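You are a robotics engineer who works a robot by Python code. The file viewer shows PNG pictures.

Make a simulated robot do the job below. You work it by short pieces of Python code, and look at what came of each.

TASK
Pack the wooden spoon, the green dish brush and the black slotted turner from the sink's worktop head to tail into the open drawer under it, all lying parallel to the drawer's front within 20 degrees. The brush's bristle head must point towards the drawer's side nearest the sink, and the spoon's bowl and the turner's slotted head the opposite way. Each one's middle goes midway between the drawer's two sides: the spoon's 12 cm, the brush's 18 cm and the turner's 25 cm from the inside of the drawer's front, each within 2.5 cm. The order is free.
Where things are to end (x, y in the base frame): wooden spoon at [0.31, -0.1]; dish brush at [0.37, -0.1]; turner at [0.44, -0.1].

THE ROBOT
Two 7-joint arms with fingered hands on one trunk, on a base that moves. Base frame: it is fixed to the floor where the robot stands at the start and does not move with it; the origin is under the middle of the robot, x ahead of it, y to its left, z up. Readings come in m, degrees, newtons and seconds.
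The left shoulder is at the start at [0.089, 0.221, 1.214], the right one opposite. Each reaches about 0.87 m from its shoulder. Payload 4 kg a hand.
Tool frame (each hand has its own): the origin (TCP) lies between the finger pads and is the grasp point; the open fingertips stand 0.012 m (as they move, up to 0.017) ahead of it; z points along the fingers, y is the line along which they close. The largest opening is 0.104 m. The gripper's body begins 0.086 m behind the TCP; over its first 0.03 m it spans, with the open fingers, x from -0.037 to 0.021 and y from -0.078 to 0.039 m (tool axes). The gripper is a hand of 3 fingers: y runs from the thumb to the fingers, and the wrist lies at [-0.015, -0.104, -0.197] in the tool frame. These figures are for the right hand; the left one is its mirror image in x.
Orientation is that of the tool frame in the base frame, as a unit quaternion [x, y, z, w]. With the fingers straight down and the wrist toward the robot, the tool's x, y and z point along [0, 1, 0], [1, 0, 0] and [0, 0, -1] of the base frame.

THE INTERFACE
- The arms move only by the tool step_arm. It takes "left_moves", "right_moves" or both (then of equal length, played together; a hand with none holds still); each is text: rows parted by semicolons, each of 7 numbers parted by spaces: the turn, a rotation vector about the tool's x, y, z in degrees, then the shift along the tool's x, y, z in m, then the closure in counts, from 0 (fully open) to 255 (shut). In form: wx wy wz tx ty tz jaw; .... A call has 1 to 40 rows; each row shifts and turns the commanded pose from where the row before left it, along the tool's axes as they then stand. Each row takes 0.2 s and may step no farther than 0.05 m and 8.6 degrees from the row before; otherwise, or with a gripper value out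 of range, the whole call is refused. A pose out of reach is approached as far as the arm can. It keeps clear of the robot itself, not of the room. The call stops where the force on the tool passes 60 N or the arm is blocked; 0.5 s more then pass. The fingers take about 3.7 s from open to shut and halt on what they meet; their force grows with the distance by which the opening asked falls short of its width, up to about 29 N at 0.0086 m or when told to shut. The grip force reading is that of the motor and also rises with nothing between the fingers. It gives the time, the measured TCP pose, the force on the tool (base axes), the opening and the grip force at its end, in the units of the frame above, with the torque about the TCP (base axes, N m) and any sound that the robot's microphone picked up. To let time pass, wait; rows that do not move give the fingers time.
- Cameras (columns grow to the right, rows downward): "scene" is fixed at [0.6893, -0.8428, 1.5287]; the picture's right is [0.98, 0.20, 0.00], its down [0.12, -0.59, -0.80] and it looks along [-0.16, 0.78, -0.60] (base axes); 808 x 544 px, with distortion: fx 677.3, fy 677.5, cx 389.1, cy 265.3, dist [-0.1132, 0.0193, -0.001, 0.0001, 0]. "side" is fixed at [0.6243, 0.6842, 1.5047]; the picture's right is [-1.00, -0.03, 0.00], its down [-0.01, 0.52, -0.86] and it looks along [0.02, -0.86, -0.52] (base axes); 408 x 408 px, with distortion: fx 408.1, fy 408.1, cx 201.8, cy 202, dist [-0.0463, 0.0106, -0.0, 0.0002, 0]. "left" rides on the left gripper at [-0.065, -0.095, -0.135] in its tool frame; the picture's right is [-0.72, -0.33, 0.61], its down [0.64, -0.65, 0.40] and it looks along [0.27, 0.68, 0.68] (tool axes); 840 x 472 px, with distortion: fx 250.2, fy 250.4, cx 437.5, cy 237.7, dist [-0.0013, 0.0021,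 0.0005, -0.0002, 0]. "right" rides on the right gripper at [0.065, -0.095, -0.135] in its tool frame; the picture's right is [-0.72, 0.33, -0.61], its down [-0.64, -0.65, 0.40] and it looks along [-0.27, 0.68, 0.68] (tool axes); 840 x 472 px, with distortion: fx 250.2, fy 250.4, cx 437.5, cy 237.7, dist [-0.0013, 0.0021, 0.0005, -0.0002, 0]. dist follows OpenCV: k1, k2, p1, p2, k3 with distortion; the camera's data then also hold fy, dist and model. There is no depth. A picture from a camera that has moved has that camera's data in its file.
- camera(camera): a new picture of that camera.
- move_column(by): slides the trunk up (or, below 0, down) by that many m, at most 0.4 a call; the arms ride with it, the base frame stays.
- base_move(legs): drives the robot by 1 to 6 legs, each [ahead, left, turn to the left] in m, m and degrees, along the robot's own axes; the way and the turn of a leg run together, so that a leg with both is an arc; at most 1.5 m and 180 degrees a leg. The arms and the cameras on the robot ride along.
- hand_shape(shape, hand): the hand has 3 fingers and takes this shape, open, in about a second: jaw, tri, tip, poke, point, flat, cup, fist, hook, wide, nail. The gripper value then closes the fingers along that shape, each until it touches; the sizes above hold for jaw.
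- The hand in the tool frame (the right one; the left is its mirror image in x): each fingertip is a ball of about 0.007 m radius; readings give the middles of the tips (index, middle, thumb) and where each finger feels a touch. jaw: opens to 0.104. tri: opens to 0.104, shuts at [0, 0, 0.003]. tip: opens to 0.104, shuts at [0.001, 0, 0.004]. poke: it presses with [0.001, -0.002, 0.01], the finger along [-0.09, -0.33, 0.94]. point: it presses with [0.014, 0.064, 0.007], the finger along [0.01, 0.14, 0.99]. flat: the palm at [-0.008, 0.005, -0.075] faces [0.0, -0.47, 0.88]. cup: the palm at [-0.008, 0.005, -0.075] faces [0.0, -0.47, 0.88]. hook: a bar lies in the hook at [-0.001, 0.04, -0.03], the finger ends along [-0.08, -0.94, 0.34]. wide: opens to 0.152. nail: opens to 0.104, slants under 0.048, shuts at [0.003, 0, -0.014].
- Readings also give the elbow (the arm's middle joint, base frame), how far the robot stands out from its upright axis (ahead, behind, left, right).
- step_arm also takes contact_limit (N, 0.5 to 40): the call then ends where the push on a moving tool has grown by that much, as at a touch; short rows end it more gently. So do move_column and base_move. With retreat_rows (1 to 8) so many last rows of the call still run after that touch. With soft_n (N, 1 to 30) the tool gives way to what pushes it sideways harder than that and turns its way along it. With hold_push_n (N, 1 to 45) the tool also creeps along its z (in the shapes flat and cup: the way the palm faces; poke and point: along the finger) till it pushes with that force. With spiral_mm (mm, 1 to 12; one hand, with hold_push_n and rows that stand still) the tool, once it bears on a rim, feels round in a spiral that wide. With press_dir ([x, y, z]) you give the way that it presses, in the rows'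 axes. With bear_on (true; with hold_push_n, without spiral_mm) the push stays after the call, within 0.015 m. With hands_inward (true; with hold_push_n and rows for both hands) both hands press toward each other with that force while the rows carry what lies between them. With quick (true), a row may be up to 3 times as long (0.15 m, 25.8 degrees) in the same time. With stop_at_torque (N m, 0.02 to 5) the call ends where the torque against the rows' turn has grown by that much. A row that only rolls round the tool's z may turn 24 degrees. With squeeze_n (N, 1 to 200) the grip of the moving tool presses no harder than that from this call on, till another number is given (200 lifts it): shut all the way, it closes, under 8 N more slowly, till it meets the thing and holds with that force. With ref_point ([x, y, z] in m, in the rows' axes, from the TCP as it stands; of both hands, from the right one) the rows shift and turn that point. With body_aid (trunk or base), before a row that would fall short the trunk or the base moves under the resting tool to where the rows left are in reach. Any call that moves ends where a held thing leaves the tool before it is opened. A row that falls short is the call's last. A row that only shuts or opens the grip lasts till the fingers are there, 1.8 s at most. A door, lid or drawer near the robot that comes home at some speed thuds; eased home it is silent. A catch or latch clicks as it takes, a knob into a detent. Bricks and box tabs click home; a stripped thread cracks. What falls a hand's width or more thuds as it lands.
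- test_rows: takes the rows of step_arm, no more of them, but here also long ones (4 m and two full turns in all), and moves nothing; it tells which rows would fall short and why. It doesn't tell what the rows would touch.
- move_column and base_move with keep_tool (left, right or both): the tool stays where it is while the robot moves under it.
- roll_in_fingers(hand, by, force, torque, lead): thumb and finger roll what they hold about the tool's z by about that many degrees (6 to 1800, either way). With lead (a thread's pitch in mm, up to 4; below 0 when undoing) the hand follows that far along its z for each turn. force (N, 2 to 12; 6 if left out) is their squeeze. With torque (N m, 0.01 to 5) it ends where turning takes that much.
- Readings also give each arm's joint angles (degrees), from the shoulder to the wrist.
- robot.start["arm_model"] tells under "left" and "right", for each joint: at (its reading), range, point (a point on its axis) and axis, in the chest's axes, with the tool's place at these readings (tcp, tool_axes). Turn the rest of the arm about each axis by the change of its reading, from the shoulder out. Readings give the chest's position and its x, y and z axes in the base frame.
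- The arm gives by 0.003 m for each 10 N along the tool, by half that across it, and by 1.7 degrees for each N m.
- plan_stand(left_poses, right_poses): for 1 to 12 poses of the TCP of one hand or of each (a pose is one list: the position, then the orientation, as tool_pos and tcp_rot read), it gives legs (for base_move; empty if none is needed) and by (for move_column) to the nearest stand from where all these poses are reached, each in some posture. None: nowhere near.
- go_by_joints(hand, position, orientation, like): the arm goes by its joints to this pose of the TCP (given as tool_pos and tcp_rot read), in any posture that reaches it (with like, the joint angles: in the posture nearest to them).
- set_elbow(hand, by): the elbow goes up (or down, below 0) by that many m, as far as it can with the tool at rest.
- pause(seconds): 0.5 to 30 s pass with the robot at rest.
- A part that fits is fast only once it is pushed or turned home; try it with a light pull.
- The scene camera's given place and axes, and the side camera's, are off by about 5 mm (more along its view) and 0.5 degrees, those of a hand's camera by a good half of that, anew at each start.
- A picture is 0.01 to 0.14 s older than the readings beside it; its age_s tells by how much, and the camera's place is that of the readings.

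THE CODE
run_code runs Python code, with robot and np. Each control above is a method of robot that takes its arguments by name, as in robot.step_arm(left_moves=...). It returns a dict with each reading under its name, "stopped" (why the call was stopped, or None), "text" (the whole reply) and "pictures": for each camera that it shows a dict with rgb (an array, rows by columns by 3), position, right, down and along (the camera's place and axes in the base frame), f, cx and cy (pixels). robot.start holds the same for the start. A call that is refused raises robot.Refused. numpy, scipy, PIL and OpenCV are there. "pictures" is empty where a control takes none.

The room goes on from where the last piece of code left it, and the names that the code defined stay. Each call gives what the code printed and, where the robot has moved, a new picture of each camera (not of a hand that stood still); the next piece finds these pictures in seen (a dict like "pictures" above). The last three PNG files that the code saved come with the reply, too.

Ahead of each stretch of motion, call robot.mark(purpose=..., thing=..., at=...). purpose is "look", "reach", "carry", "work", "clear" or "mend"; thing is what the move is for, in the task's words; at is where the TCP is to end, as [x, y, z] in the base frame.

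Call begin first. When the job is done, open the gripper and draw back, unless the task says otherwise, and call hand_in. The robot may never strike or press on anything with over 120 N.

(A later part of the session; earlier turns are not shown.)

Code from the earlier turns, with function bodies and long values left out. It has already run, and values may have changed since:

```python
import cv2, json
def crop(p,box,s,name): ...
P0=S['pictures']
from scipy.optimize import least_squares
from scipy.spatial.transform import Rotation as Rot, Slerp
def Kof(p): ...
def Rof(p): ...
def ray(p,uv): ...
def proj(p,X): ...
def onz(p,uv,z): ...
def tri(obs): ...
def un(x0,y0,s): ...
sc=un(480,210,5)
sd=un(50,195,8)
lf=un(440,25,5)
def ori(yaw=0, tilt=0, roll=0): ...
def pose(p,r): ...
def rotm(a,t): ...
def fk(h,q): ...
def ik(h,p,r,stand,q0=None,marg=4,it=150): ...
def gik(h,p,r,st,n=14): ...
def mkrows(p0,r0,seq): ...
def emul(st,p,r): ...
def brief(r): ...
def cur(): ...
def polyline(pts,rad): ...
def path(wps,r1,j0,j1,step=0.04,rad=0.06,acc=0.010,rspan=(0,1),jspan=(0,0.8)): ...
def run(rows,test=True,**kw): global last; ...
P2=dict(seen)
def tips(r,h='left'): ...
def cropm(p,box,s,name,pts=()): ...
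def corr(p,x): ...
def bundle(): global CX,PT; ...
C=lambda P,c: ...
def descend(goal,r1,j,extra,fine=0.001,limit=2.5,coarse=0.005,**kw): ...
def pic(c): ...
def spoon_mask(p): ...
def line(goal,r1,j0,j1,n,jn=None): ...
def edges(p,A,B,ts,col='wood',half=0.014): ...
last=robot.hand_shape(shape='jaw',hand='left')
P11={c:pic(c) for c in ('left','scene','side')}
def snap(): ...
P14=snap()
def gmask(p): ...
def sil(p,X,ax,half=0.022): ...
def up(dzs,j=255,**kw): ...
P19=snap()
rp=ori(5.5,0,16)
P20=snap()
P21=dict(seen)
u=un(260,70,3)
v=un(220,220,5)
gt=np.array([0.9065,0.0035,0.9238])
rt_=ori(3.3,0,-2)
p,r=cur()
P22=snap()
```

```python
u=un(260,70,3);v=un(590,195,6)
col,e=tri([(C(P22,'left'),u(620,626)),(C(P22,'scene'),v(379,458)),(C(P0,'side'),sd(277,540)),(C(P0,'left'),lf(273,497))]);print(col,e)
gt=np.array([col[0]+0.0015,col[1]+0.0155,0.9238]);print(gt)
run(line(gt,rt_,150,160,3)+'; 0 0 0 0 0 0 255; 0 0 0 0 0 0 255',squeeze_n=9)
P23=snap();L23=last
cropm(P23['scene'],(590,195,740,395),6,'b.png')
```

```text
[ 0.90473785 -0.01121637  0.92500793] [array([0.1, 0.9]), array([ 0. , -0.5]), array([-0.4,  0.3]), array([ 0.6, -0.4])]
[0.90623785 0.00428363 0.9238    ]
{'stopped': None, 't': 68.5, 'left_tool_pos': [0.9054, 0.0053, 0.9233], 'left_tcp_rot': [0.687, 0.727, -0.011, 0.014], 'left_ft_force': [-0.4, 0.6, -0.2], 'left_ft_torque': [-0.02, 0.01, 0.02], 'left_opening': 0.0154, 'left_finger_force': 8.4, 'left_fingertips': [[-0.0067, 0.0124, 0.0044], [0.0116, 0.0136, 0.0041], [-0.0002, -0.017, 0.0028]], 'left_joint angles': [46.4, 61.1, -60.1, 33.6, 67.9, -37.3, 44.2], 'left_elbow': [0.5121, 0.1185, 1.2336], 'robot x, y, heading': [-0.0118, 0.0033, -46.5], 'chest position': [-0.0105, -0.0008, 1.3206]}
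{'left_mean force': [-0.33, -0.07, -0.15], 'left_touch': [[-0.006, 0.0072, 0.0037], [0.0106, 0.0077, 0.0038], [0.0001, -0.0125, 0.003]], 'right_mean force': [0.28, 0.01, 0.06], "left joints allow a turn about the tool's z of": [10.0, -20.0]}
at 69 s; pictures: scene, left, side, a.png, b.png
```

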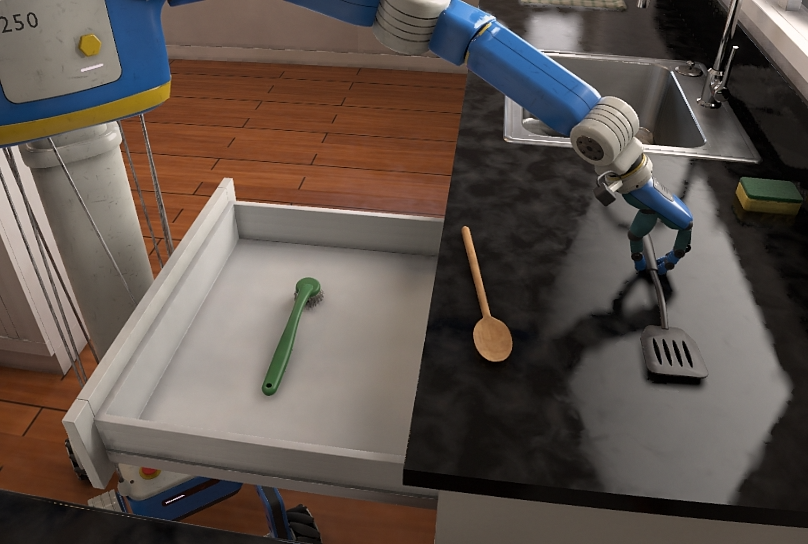

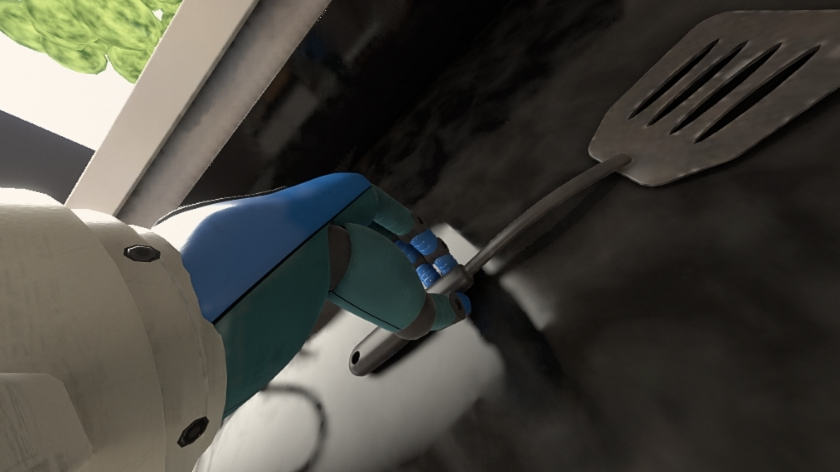

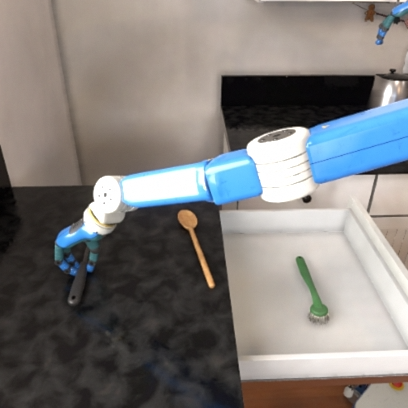

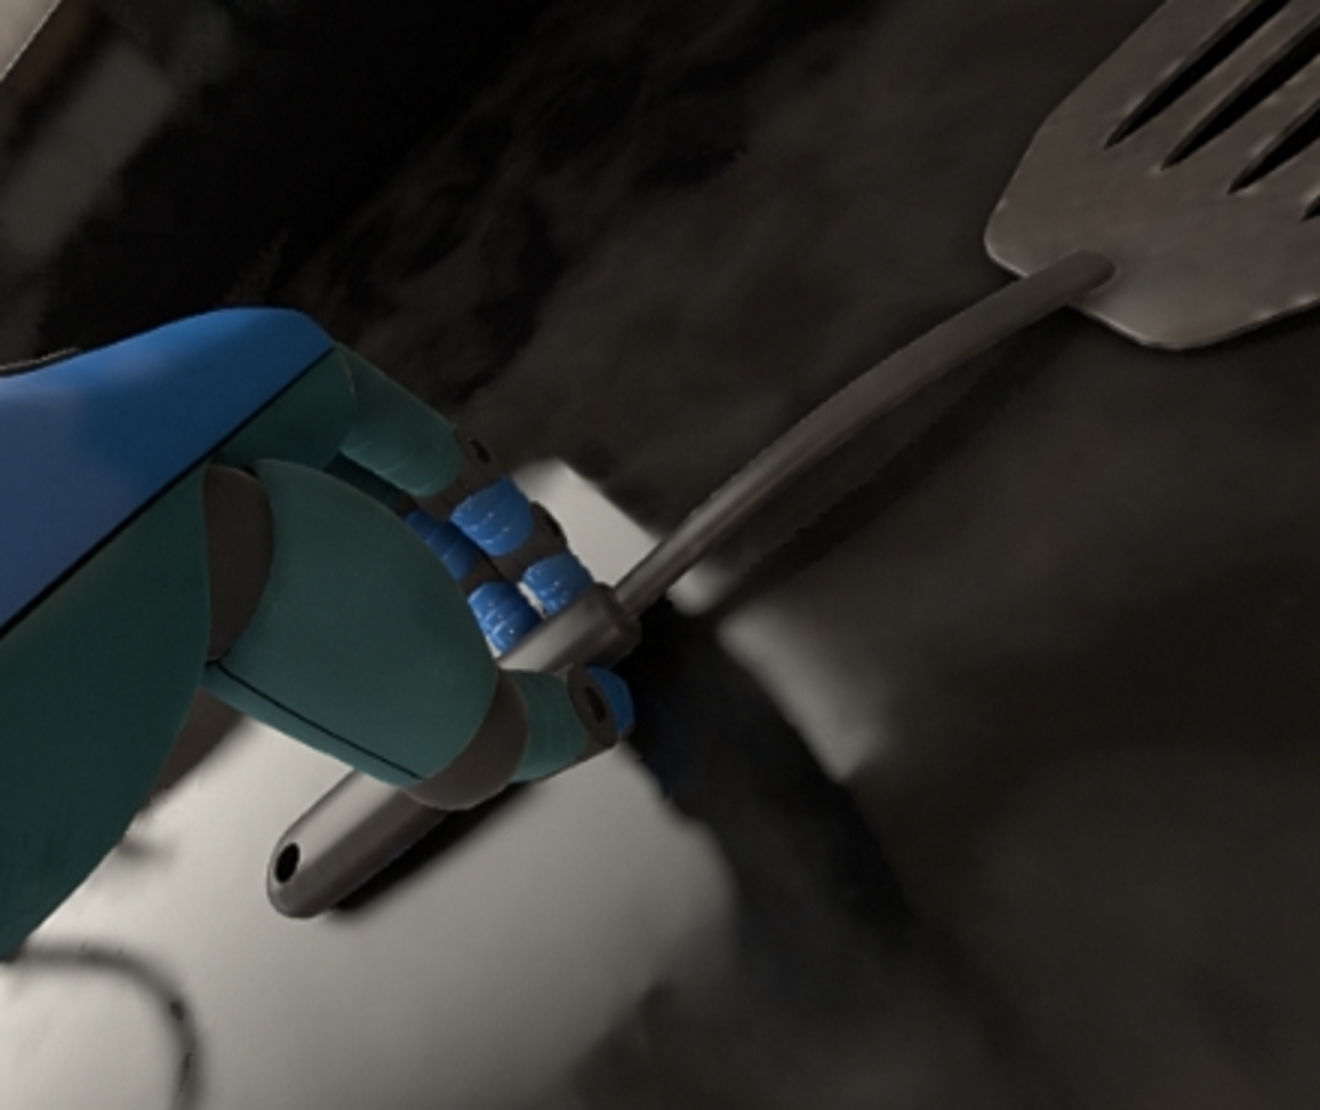

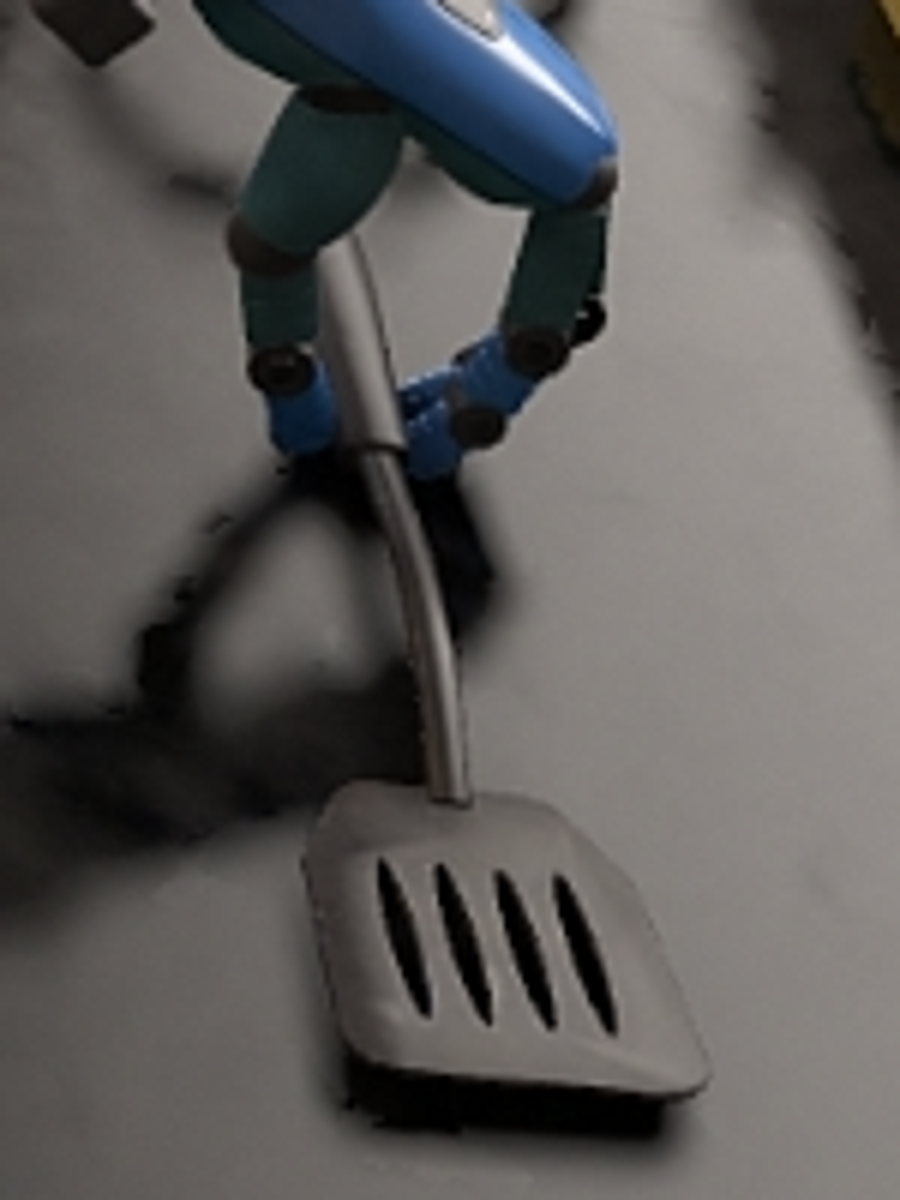

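```python
robot.mark(purpose='carry',thing='black slotted turner',at=[0.441,-0.038,0.78])
p,r=cur()
run(path([[p[0]-0.002,p[1],0.955],[0.85,0.0,0.965]],r,255,255,step=0.02,rad=0.025,acc=0.005))
P24=snap();L24=last
cropm(P24['scene'],(560,175,710,375),6,'b.png')
```

```text
{'stopped': None, 't': 70.5, 'left_tool_pos': [0.8505, -0.0001, 0.9669], 'left_tcp_rot': [0.686, 0.727, -0.014, 0.011], 'left_ft_force': [-0.4, -0.2, -0.9], 'left_ft_torque': [0.04, 0.0, 0.01], 'left_opening': 0.0153, 'left_finger_force': 9.1, 'left_fingertips': [[-0.0067, 0.0124, 0.0044], [0.0101, 0.0126, 0.0039], [-0.0002, -0.017, 0.0028]], 'left_joint angles': [43.1, 78.3, -64.3, 67.5, 58.5, -44.6, 68.8], 'left_elbow': [0.5063, 0.1955, 1.2911], 'robot x, y, heading': [-0.0118, 0.0033, -46.5], 'chest position': [-0.0106, -0.0005, 1.3201]}
{'left_touch': [[-0.0064, 0.0076, 0.0047], [0.011, 0.0081, 0.0034], [0.0003, -0.0117, 0.0032]], "left joints allow a turn about the tool's z of": [20.0, -60.0]}
at 71 s; pictures: scene, left, side, a.png, b.png
```

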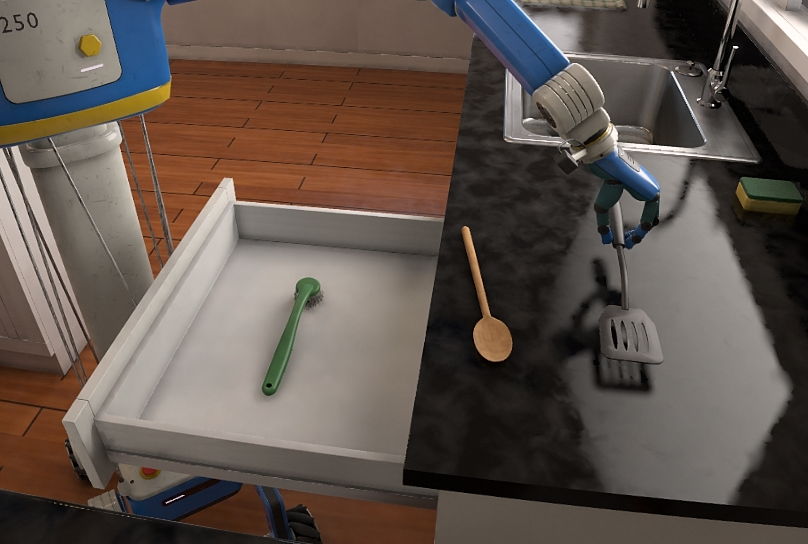

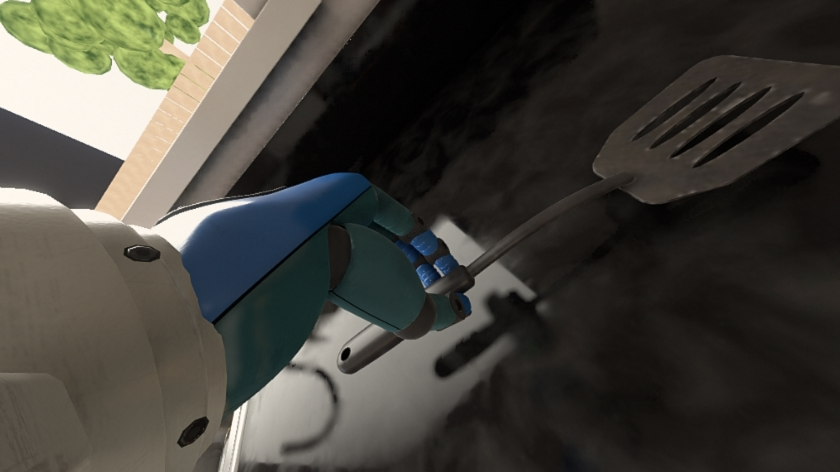

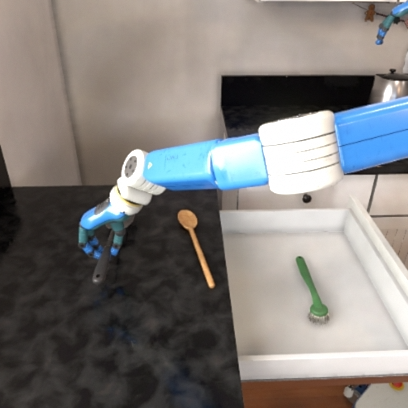

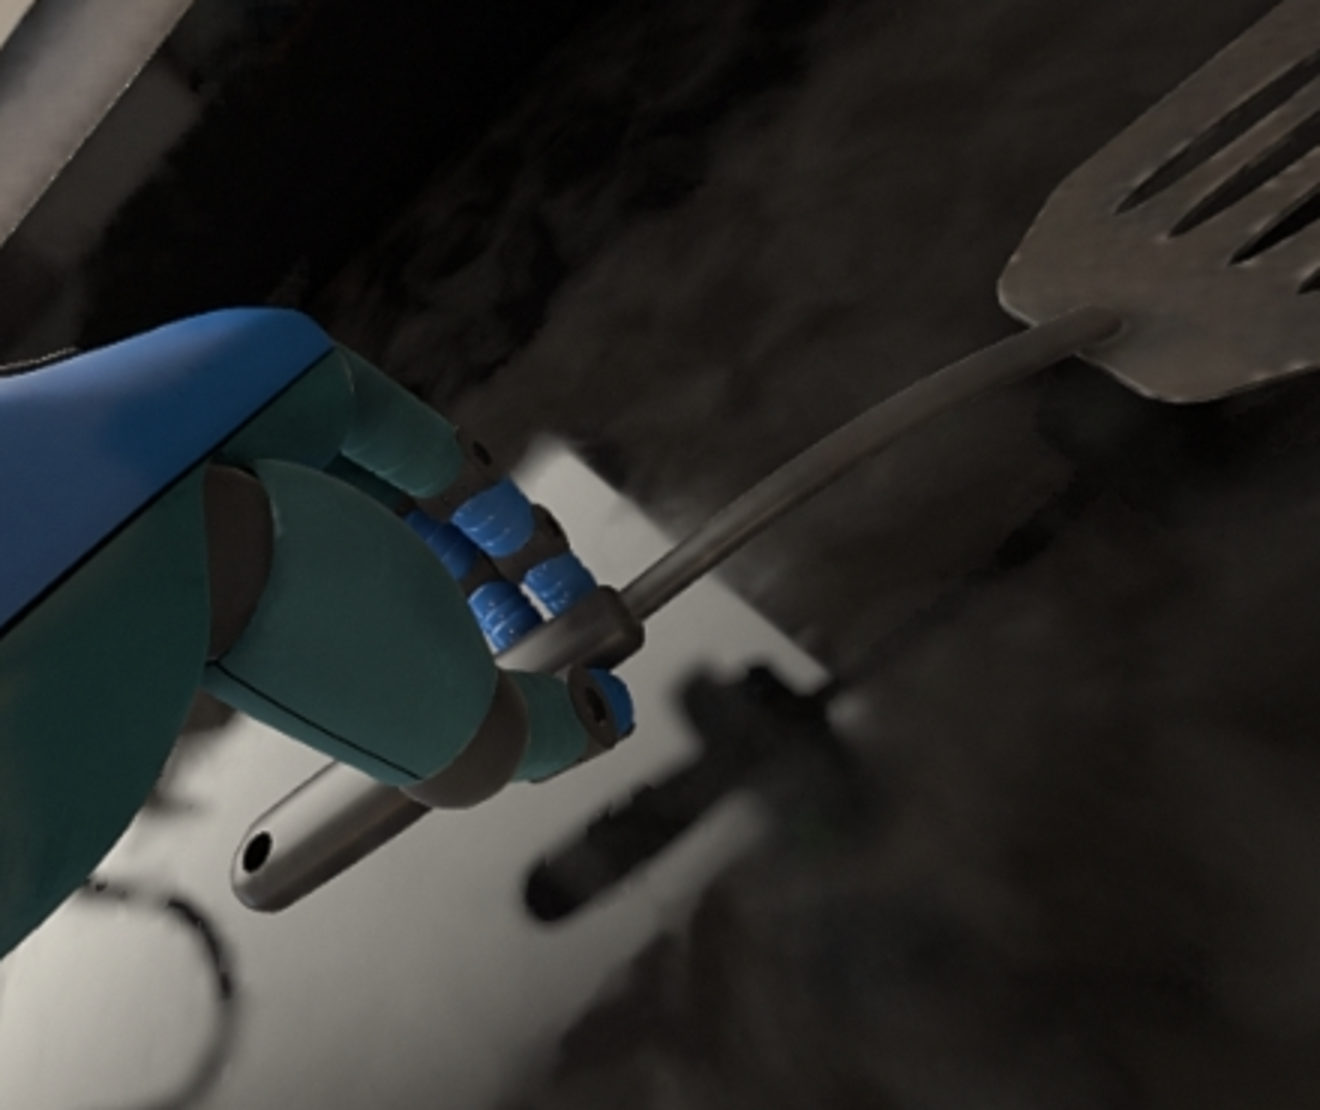

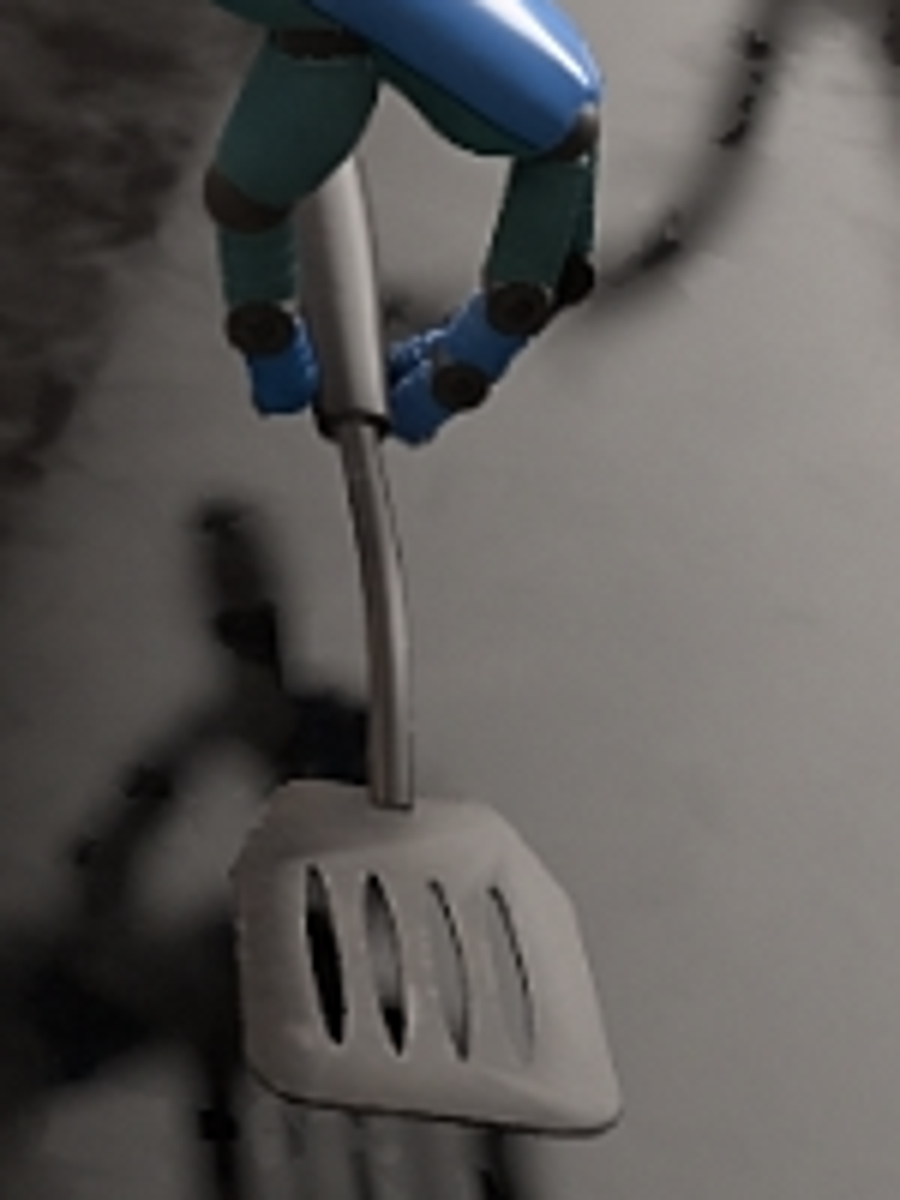

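```python
u=un(260,70,3)
def intool(L,X): return Rot.from_quat(L['left_tcp_rot']).inv().apply(X-np.array(L['left_tool_pos']))
a,e=tri([(C(P23,'left'),u(1100,262)),(C(P23,'scene'),un(590,195,6)(452,800))]);A1=intool(L23,a);print(a,e,A1)
b,e=tri([(C(P24,'left'),u(1106,317)),(C(P24,'scene'),un(560,175,6)(393,805))]);A2=intool(L24,b);print(b,e,A2)
for A_ in (A1,A2):print(np.degrees(np.arctan2(A_[2]-.003,-A_[0])),np.degrees(np.arctan2(A_[1]+.002,-A_[0])))
p,r=cur()
rows=path([[0.70,-0.015,0.975],[0.47,-0.038,0.97],[0.443,-0.039,0.86],[0.443,-0.039,0.786]],ori(2.5,0,-15),255,255,step=0.048,rad=0.06,acc=0.014,rspan=(0,0.8))
print(rows.count(';')+1,robot.test_rows(left_moves=rows)['text'])
```

```text
[ 0.91194852 -0.12636782  0.91626266] [array([-0.7, -0.5]), array([-0.3,  0.1])] [-0.13149528 -0.00093573  0.01170206]
[ 0.85374954 -0.13097086  0.94421603] [array([0.9, 0.6]), array([ 0.5, -0.2])] [-0.12995854 -0.00421263  0.02730083]
3.786185711605225 0.4637170903629603
10.59137560482778 -0.9754043199128498
15 every row is in reach
left fingertips at the last pose, as now bent (base frame): [[0.456, -0.048, 0.781], [0.457, -0.032, 0.776], [0.427, -0.043, 0.78]]
at 71 s; pictures: scene, side
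```

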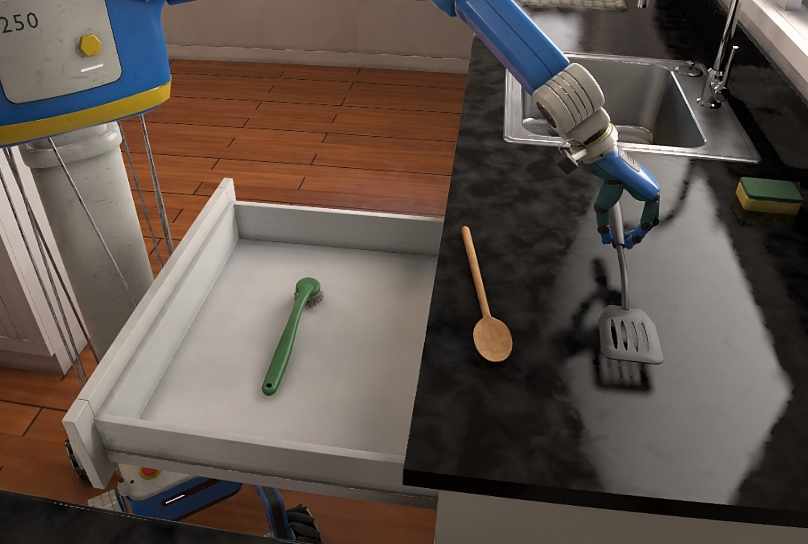

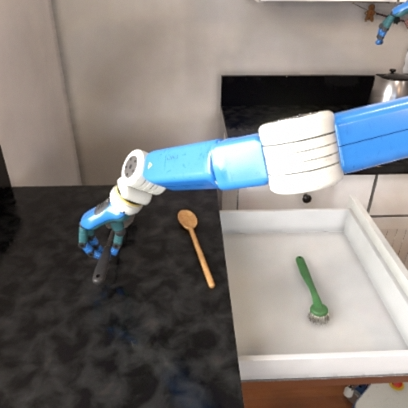

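```python
robot.mark(purpose='carry',thing='black slotted turner',at=[0.446,-0.039,0.781])
r=run(path([[0.72,-0.015,0.985],[0.475,-0.038,0.975],[0.446,-0.039,0.86],[0.446,-0.039,0.790]],ori(3.5,0,-17),255,255,step=0.048,rad=0.06,acc=0.013,rspan=(0,0.75)))
P25=snap();L25=last
if r['stopped'] is None:
    up([-0.002]*2+[-0.0013]*7,contact_limit=2.0)
cropm(pic('scene'),(240,220,440,440),5,'b.png');cropm(pic('left'),(260,20,840,440),2,'c.png')
```

```text
{'stopped': None, 't': 74.5, 'left_tool_pos': [0.4459, -0.0431, 0.7872], 'left_tcp_rot': [0.676, 0.722, -0.099, 0.107], 'left_ft_force': [-0.6, 0.4, -1.0], 'left_ft_torque': [0.05, 0.02, 0.01], 'left_opening': 0.0142, 'left_finger_force': 8.7, 'left_fingertips': [[-0.0067, 0.0124, 0.0044], [0.0101, 0.0126, 0.0039], [-0.0019, -0.0169, 0.0039]], 'left_joint angles': [10.6, 65.7, -75.3, 117.6, -14.0, -71.0, 145.7], 'left_elbow': [0.4373, 0.2535, 1.1699], 'robot x, y, heading': [-0.0118, 0.0033, -46.5], 'chest position': [-0.0125, -0.0007, 1.3216]}
{'left_touch': [[-0.0061, 0.0073, 0.0037], [0.0109, 0.0074, 0.0036], [-0.0003, -0.012, 0.0033]], "left joints allow a turn about the tool's z of": [180.0, -110.0]}
{'stopped': "stopped in row 5 (left hand): the force on the tool changed by as much as was asked; the commanded pose now lies on the row's line, as far along as the tool got", 't': 76.0, 'left_tool_pos': [0.448, -0.042, 0.7836], 'left_tcp_rot': [0.676, 0.722, -0.099, 0.107], 'left_ft_force': [-0.3, -0.6, 0.9], 'left_ft_torque': [0.04, -0.01, -0.01], 'left_opening': 0.014, 'left_finger_force': 9.0, 'left_fingertips': [[-0.0067, 0.0124, 0.0044], [0.0105, 0.0125, 0.0043], [-0.0007, -0.0168, 0.0023]], 'left_joint angles': [10.4, 65.4, -75.1, 116.6, -14.2, -70.2, 145.8], 'left_elbow': [0.4358, 0.2582, 1.1669], 'robot x, y, heading':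 [-0.0118, 0.0033, -46.5], 'chest position': [-0.0128, -0.0009, 1.3216]}
{'left_touch': [[-0.006, 0.0067, 0.0035], [0.0131, 0.0099, 0.0069], [-0.0001, -0.0117, 0.0032]], "left joints allow a turn about the tool's z of": [180.0, -120.0], 'stopped in row 5 (left hand)': "the force on the tool changed by as much as was asked; the commanded pose now lies on the row's line, as far along as the tool got"}
at 76 s; pictures: scene, left, side, a.png, b.png, c.png
```

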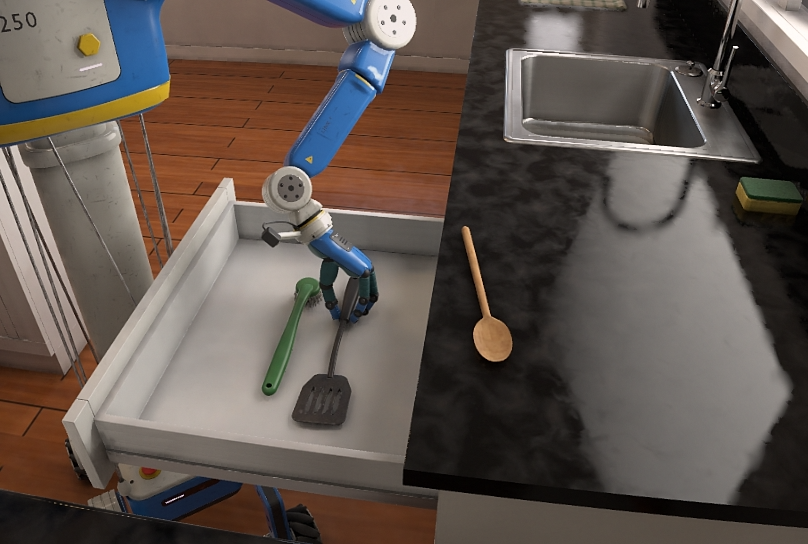

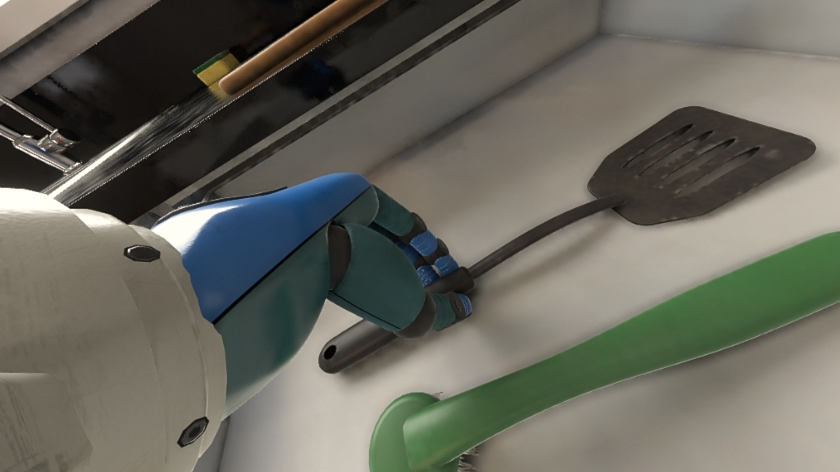

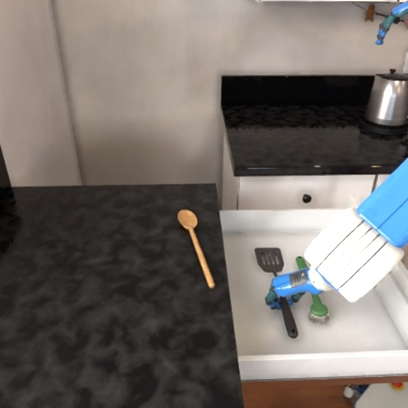

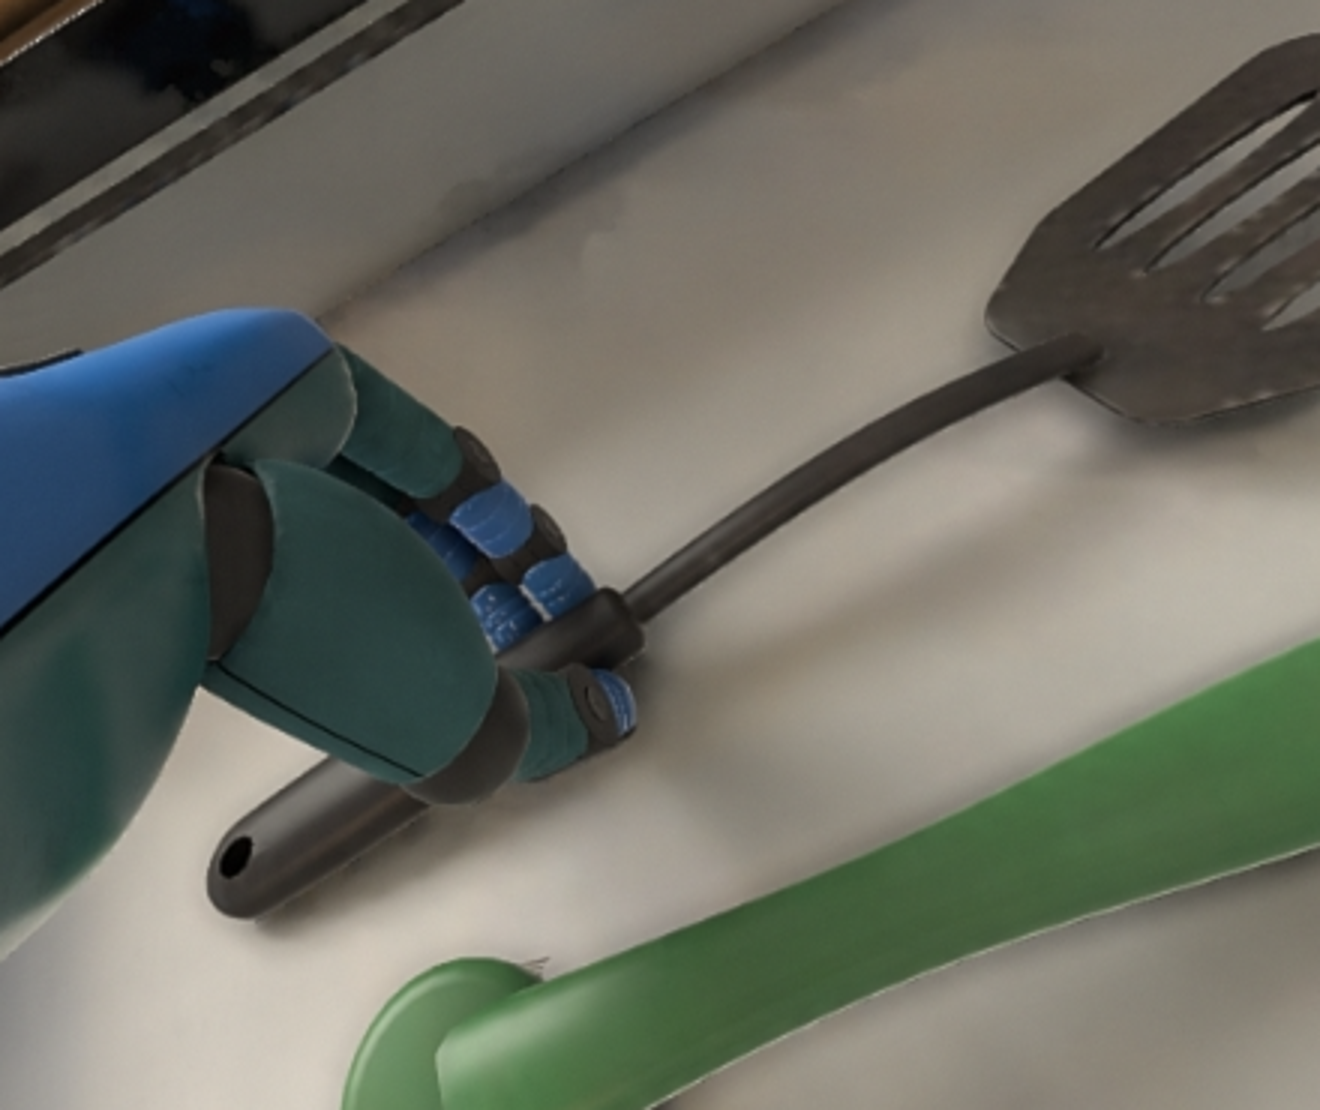

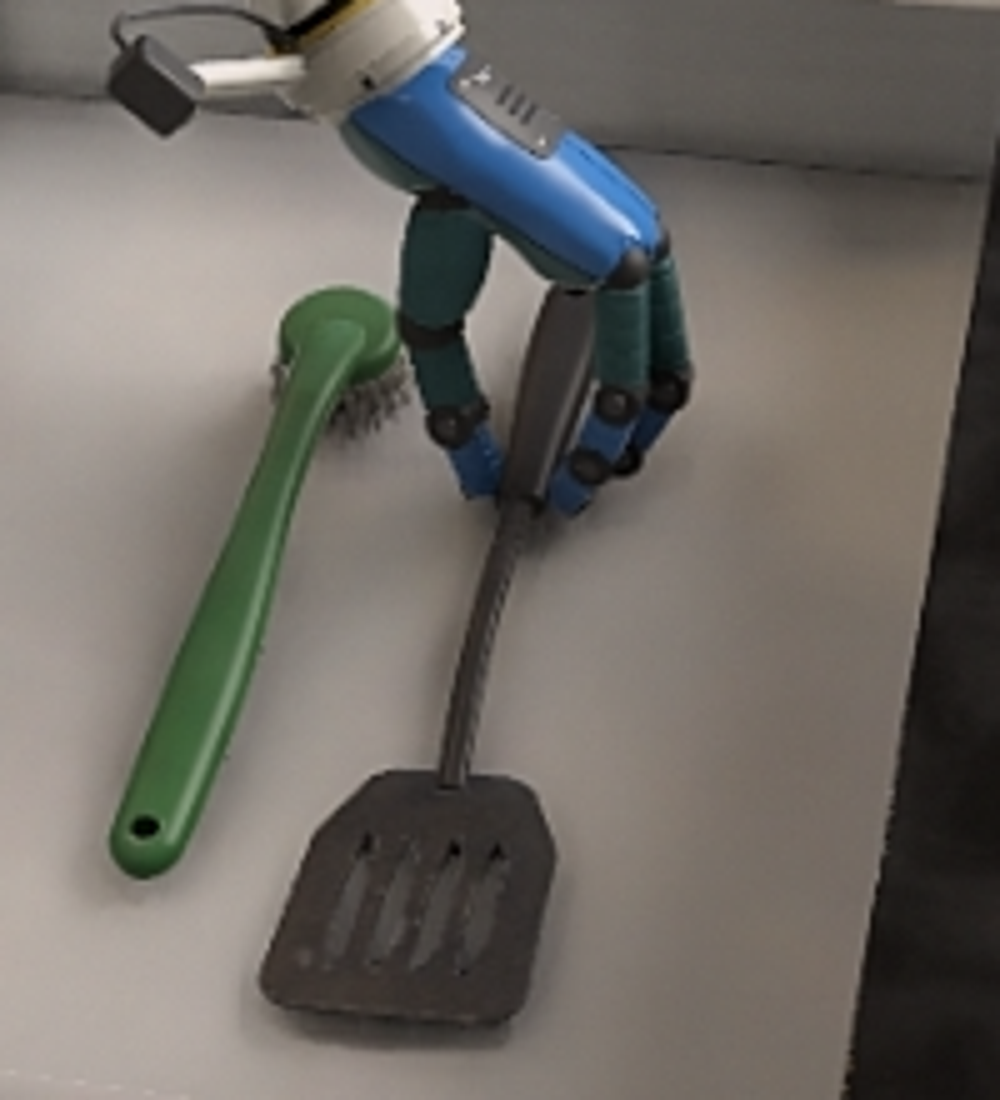

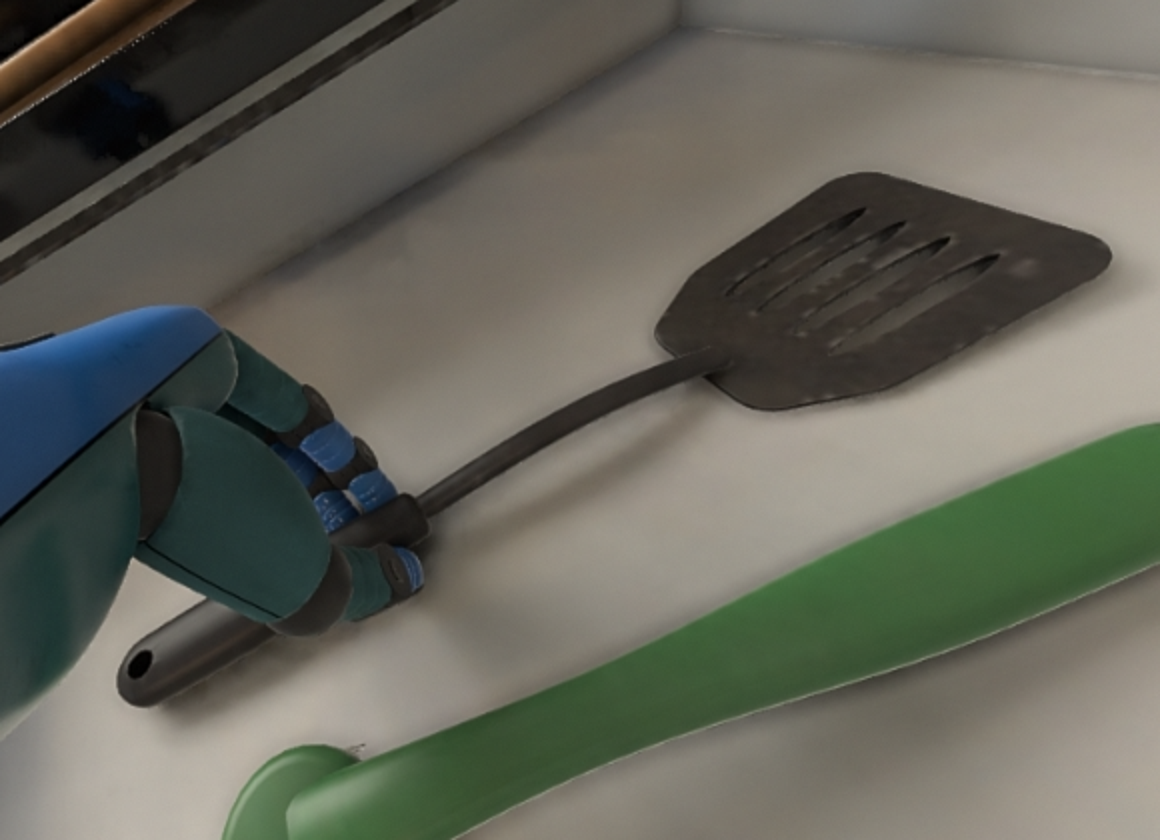

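```python
P26=dict(seen);L26=last
u=un(260,70,3);cl=C(P14,'left')
se=onz(cl,u(231,1071),0.9155);sn=onz(cl,u(764,469),0.9185);st_=onz(cl,u(1021,170),0.922);print(se,sn,st_,np.degrees(np.arctan2(sn[0]-se[0],se[1]-sn[1])))
print(tri([(cl,u(231,1071)),(C(P26,'scene'),(465.5,230)),(C(P26,'side'),(211.5,285))]),tri([(cl,u(764,469)),(C(P19,'left'),(712,302)),(C(P26,'scene'),(486.5,316.5))]))
def bright(p,g=0.6):
    q=dict(p);q['rgb']=(255*(np.asarray(p['rgb'])/255.)**g).astype(np.uint8);return q
pts=[[*(se+(sn-se)*t)[:2],z] for t in np.linspace(0,1,6) for z in (0.9095,0.9145,0.9195,0.9245)]
cropm(bright(C(P26,'left')),(200,0,420,120),6,'a.png',pts)
cropm(bright(C(P20,'left')),(245,0,345,200),6,'b.png',pts)
cropm(bright(C(P19,'left')),(500,130,840,472),4,'c.png',pts)
print(C(P26,'left')['position'],C(P20,'left')['position'],C(P19,'left')['position'])
```

```text
[0.62158234 0.05067653 0.9155    ] [ 0.67626253 -0.15572383  0.9185    ] [ 0.69766101 -0.23726485  0.922     ] 14.838102119477993
(array([0.62142027, 0.04611765, 0.91715999]), [array([ 1.6, -1.8]), array([-0.6, -0.9]), array([-0.1,  0.1])]) (array([ 0.67525923, -0.15610103,  0.91957768]), [array([ 0.5, -0.1]), array([-0.2,  0.4]), array([ 0.2, -0.1])])
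[ 0.35462374 -0.0674548   0.93158441] [ 0.29080651 -0.19264321  0.92146974] [ 0.65716158 -0.15140795  1.10381144]
at 76 s; pictures: a.png, b.png, c.png
```

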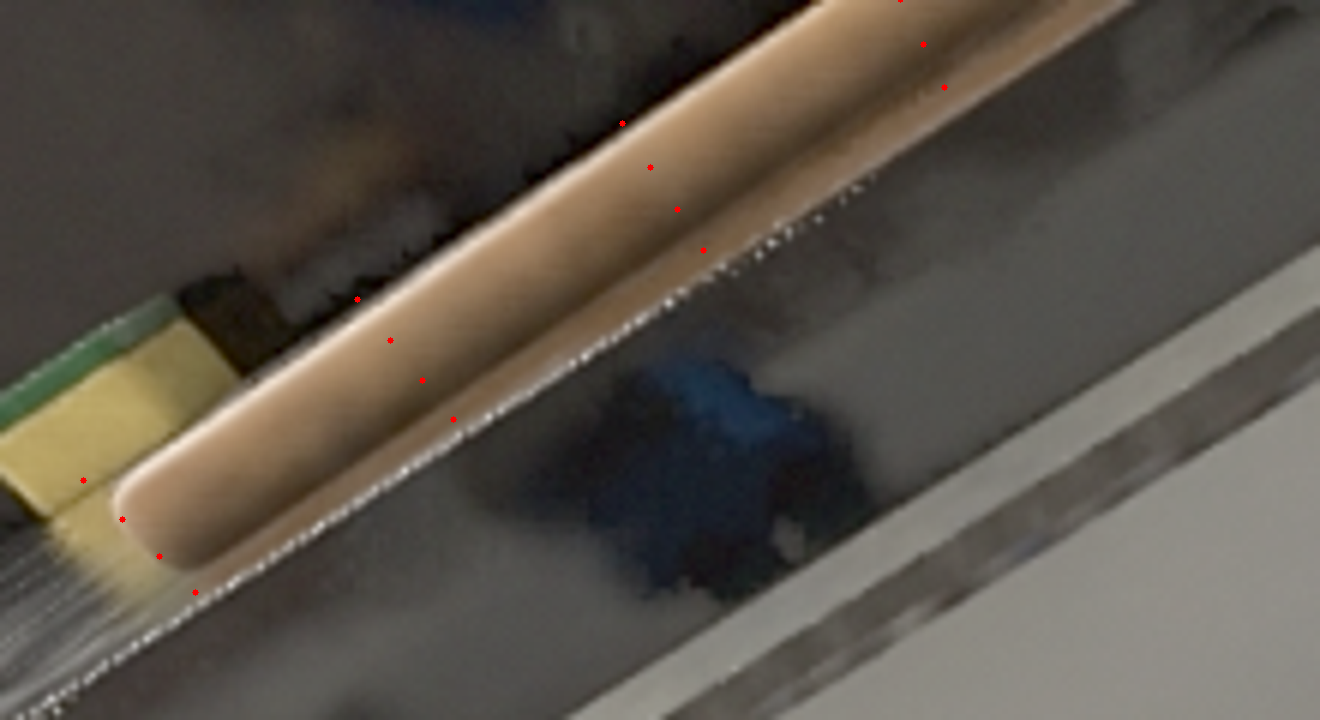

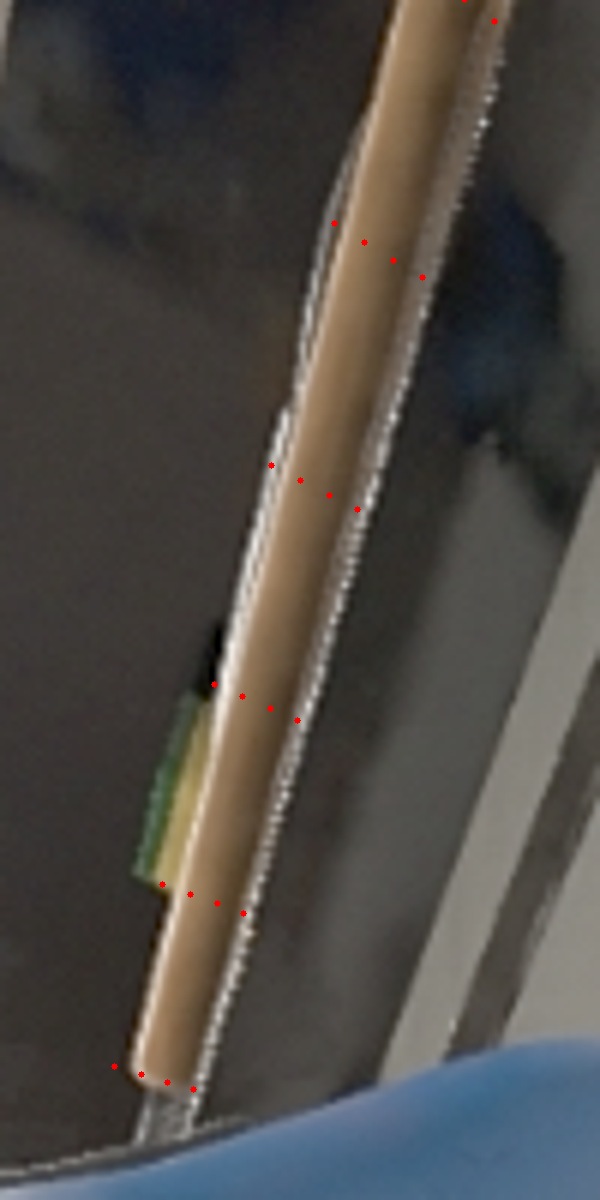

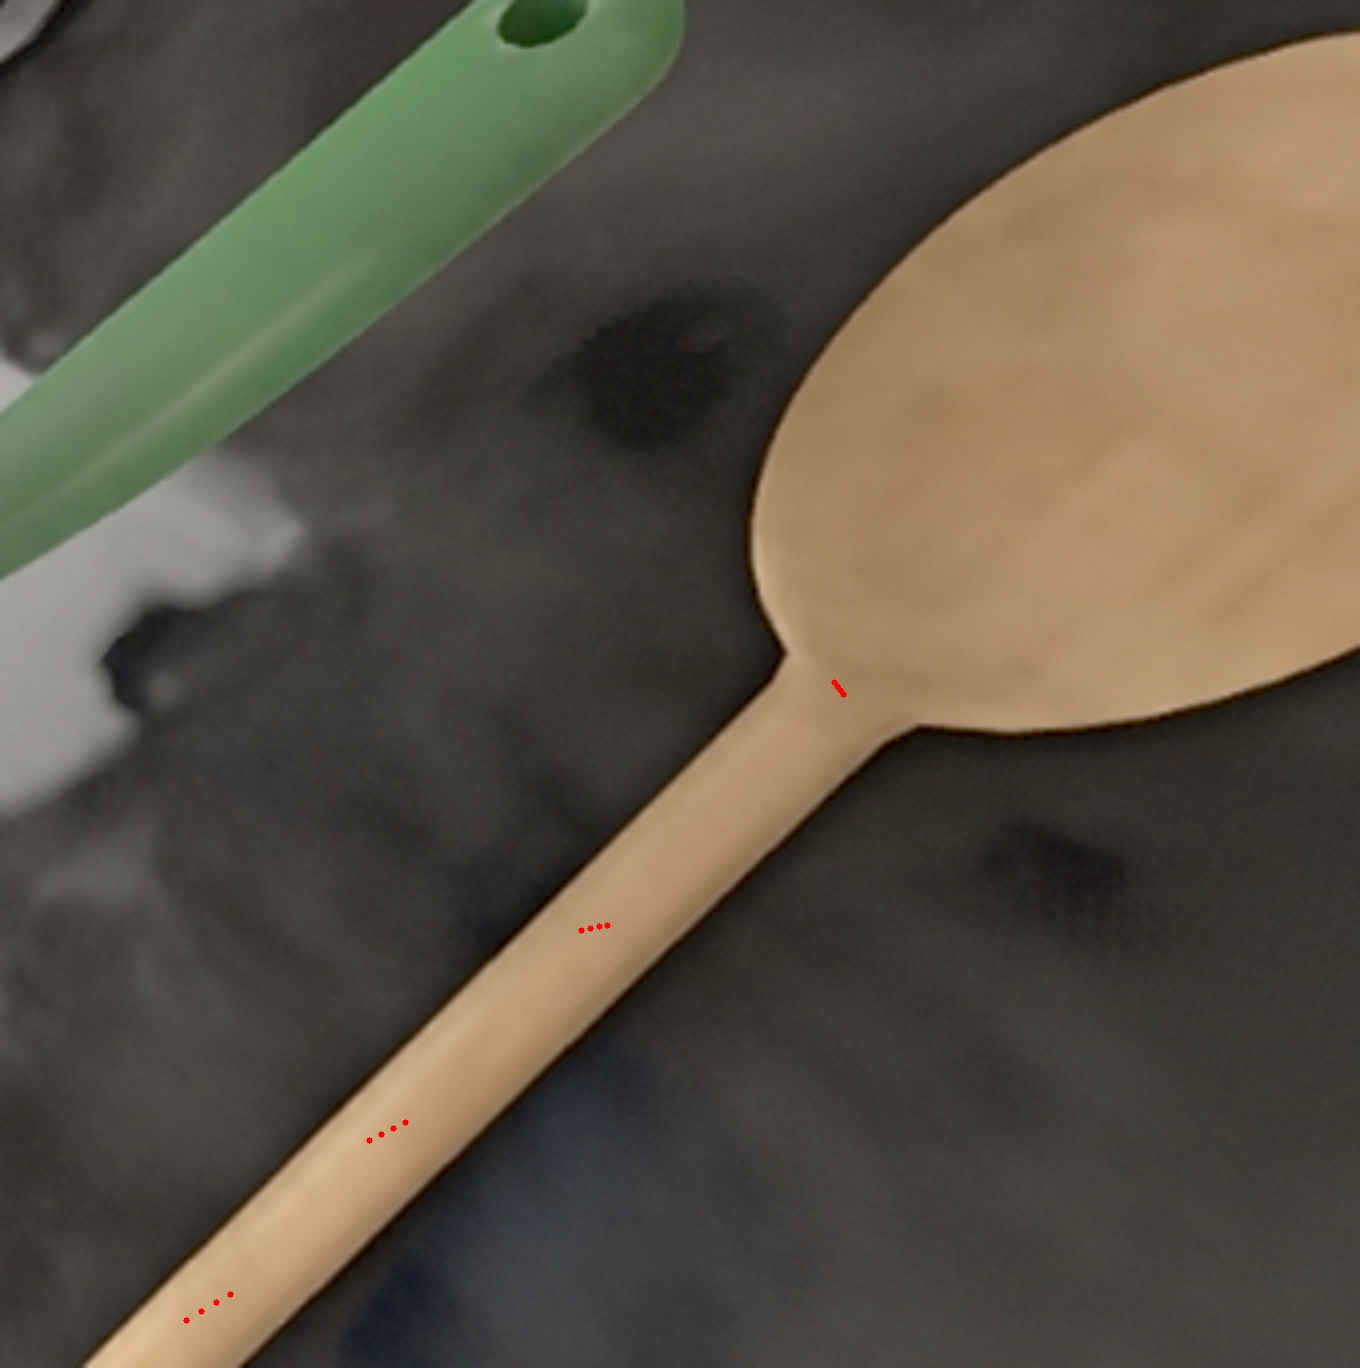

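```python
def outline(p,seed):
    im=np.asarray(p['rgb']).astype(float);big=cv2.resize(im,None,fx=3,fy=3,interpolation=cv2.INTER_CUBIC)
    m=((big[...,0]>100)&(big[...,0]-big[...,2]>32)).astype(np.uint8);n,lab=cv2.connectedComponents(m)
    uv=proj(p,seed)[0];m=(lab==lab[int(uv[1]*3),int(uv[0]*3)]).astype(np.uint8)
    c=max(cv2.findContours(m,cv2.RETR_EXTERNAL,cv2.CHAIN_APPROX_NONE)[0],key=len)[:,0].astype(float);c=(c+.5)/3-.5
    c=c[(c[:,0]<im.shape[1]-2)&(c[:,1]<im.shape[0]-2)&(c[:,1]>1)]
    return c
def fitbowl(views,sn,ax):
    c0=sn+ax*0.042;D=[]
    for p in views:
        c=outline(p,c0);d=np.array([ray(p,q)[1] for q in c]);o=p['position'];X=o+d*((c0[2]-o[2])/d[:,2])[:,None];t=(X-sn)@ax
        d=d[(t>0.008)&(t<0.078)];D.append((o,d[np.linspace(0,len(d)-1,80).astype(int)]))
    y0=np.arctan2(ax[0],-ax[1])
    def res(q):
        R=(Rot.from_euler('z',q[3])*Rot.from_euler('x',q[4])*Rot.from_euler('y',q[5])).as_matrix();n=R[:,2];r=[]
        for o,d in D:
            X=(o+d*(((q[:3]-o)@n)/(d@n))[:,None]-q[:3])@R;r+=list((np.hypot(X[:,0]/q[6],X[:,1]/q[7])-1)*q[6])
        return np.array(r)
    o=least_squares(res,[*c0,y0,0,0,0.024,0.044],loss='soft_l1',f_scale=0.0005,x_scale=[.01]*3+[.3]*3+[.01]*2);q=o.x
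    print('centre',q[:3].round(4),'yaw,pitch,roll',np.degrees(q[3:6]).round(1),'half axes',q[6:].round(4),'rms',o.fun.std().round(5));return q
axs=(sn-se)/np.linalg.norm(sn-se)
qb=fitbowl([C(P14,'left'),C(P19,'left'),C(P26,'scene'),C(P26,'side')],sn,axs)
a0=(PT['spoon neck']-PT['spoon end']);a0/=np.linalg.norm(a0)
fitbowl([C(P2,'left'),C(P0,'left'),C(P0,'scene'),C(P0,'side')],PT['spoon neck'],a0)
fitbowl([C(P11,'left'),C(P11,'scene')],np.array([0.709,-0.1565,0.919]),a0);
```

```text
centre [ 0.686  -0.1979  0.9232] yaw,pitch,roll [13.7 -2.5 -5. ] half axes [0.0242 0.0444] rms 0.00062
centre [ 0.7139 -0.1997  0.9226] yaw,pitch,roll [ 2.4 -2.7 -5. ] half axes [0.0244 0.044 ] rms 0.00049
centre [ 0.7138 -0.1988  0.9207] yaw,pitch,roll [ 4.5 -0.6  4.7] half axes [0.0238 0.0424] rms 0.00025
at 76 s; pictures: none, as the robot has not moved
```

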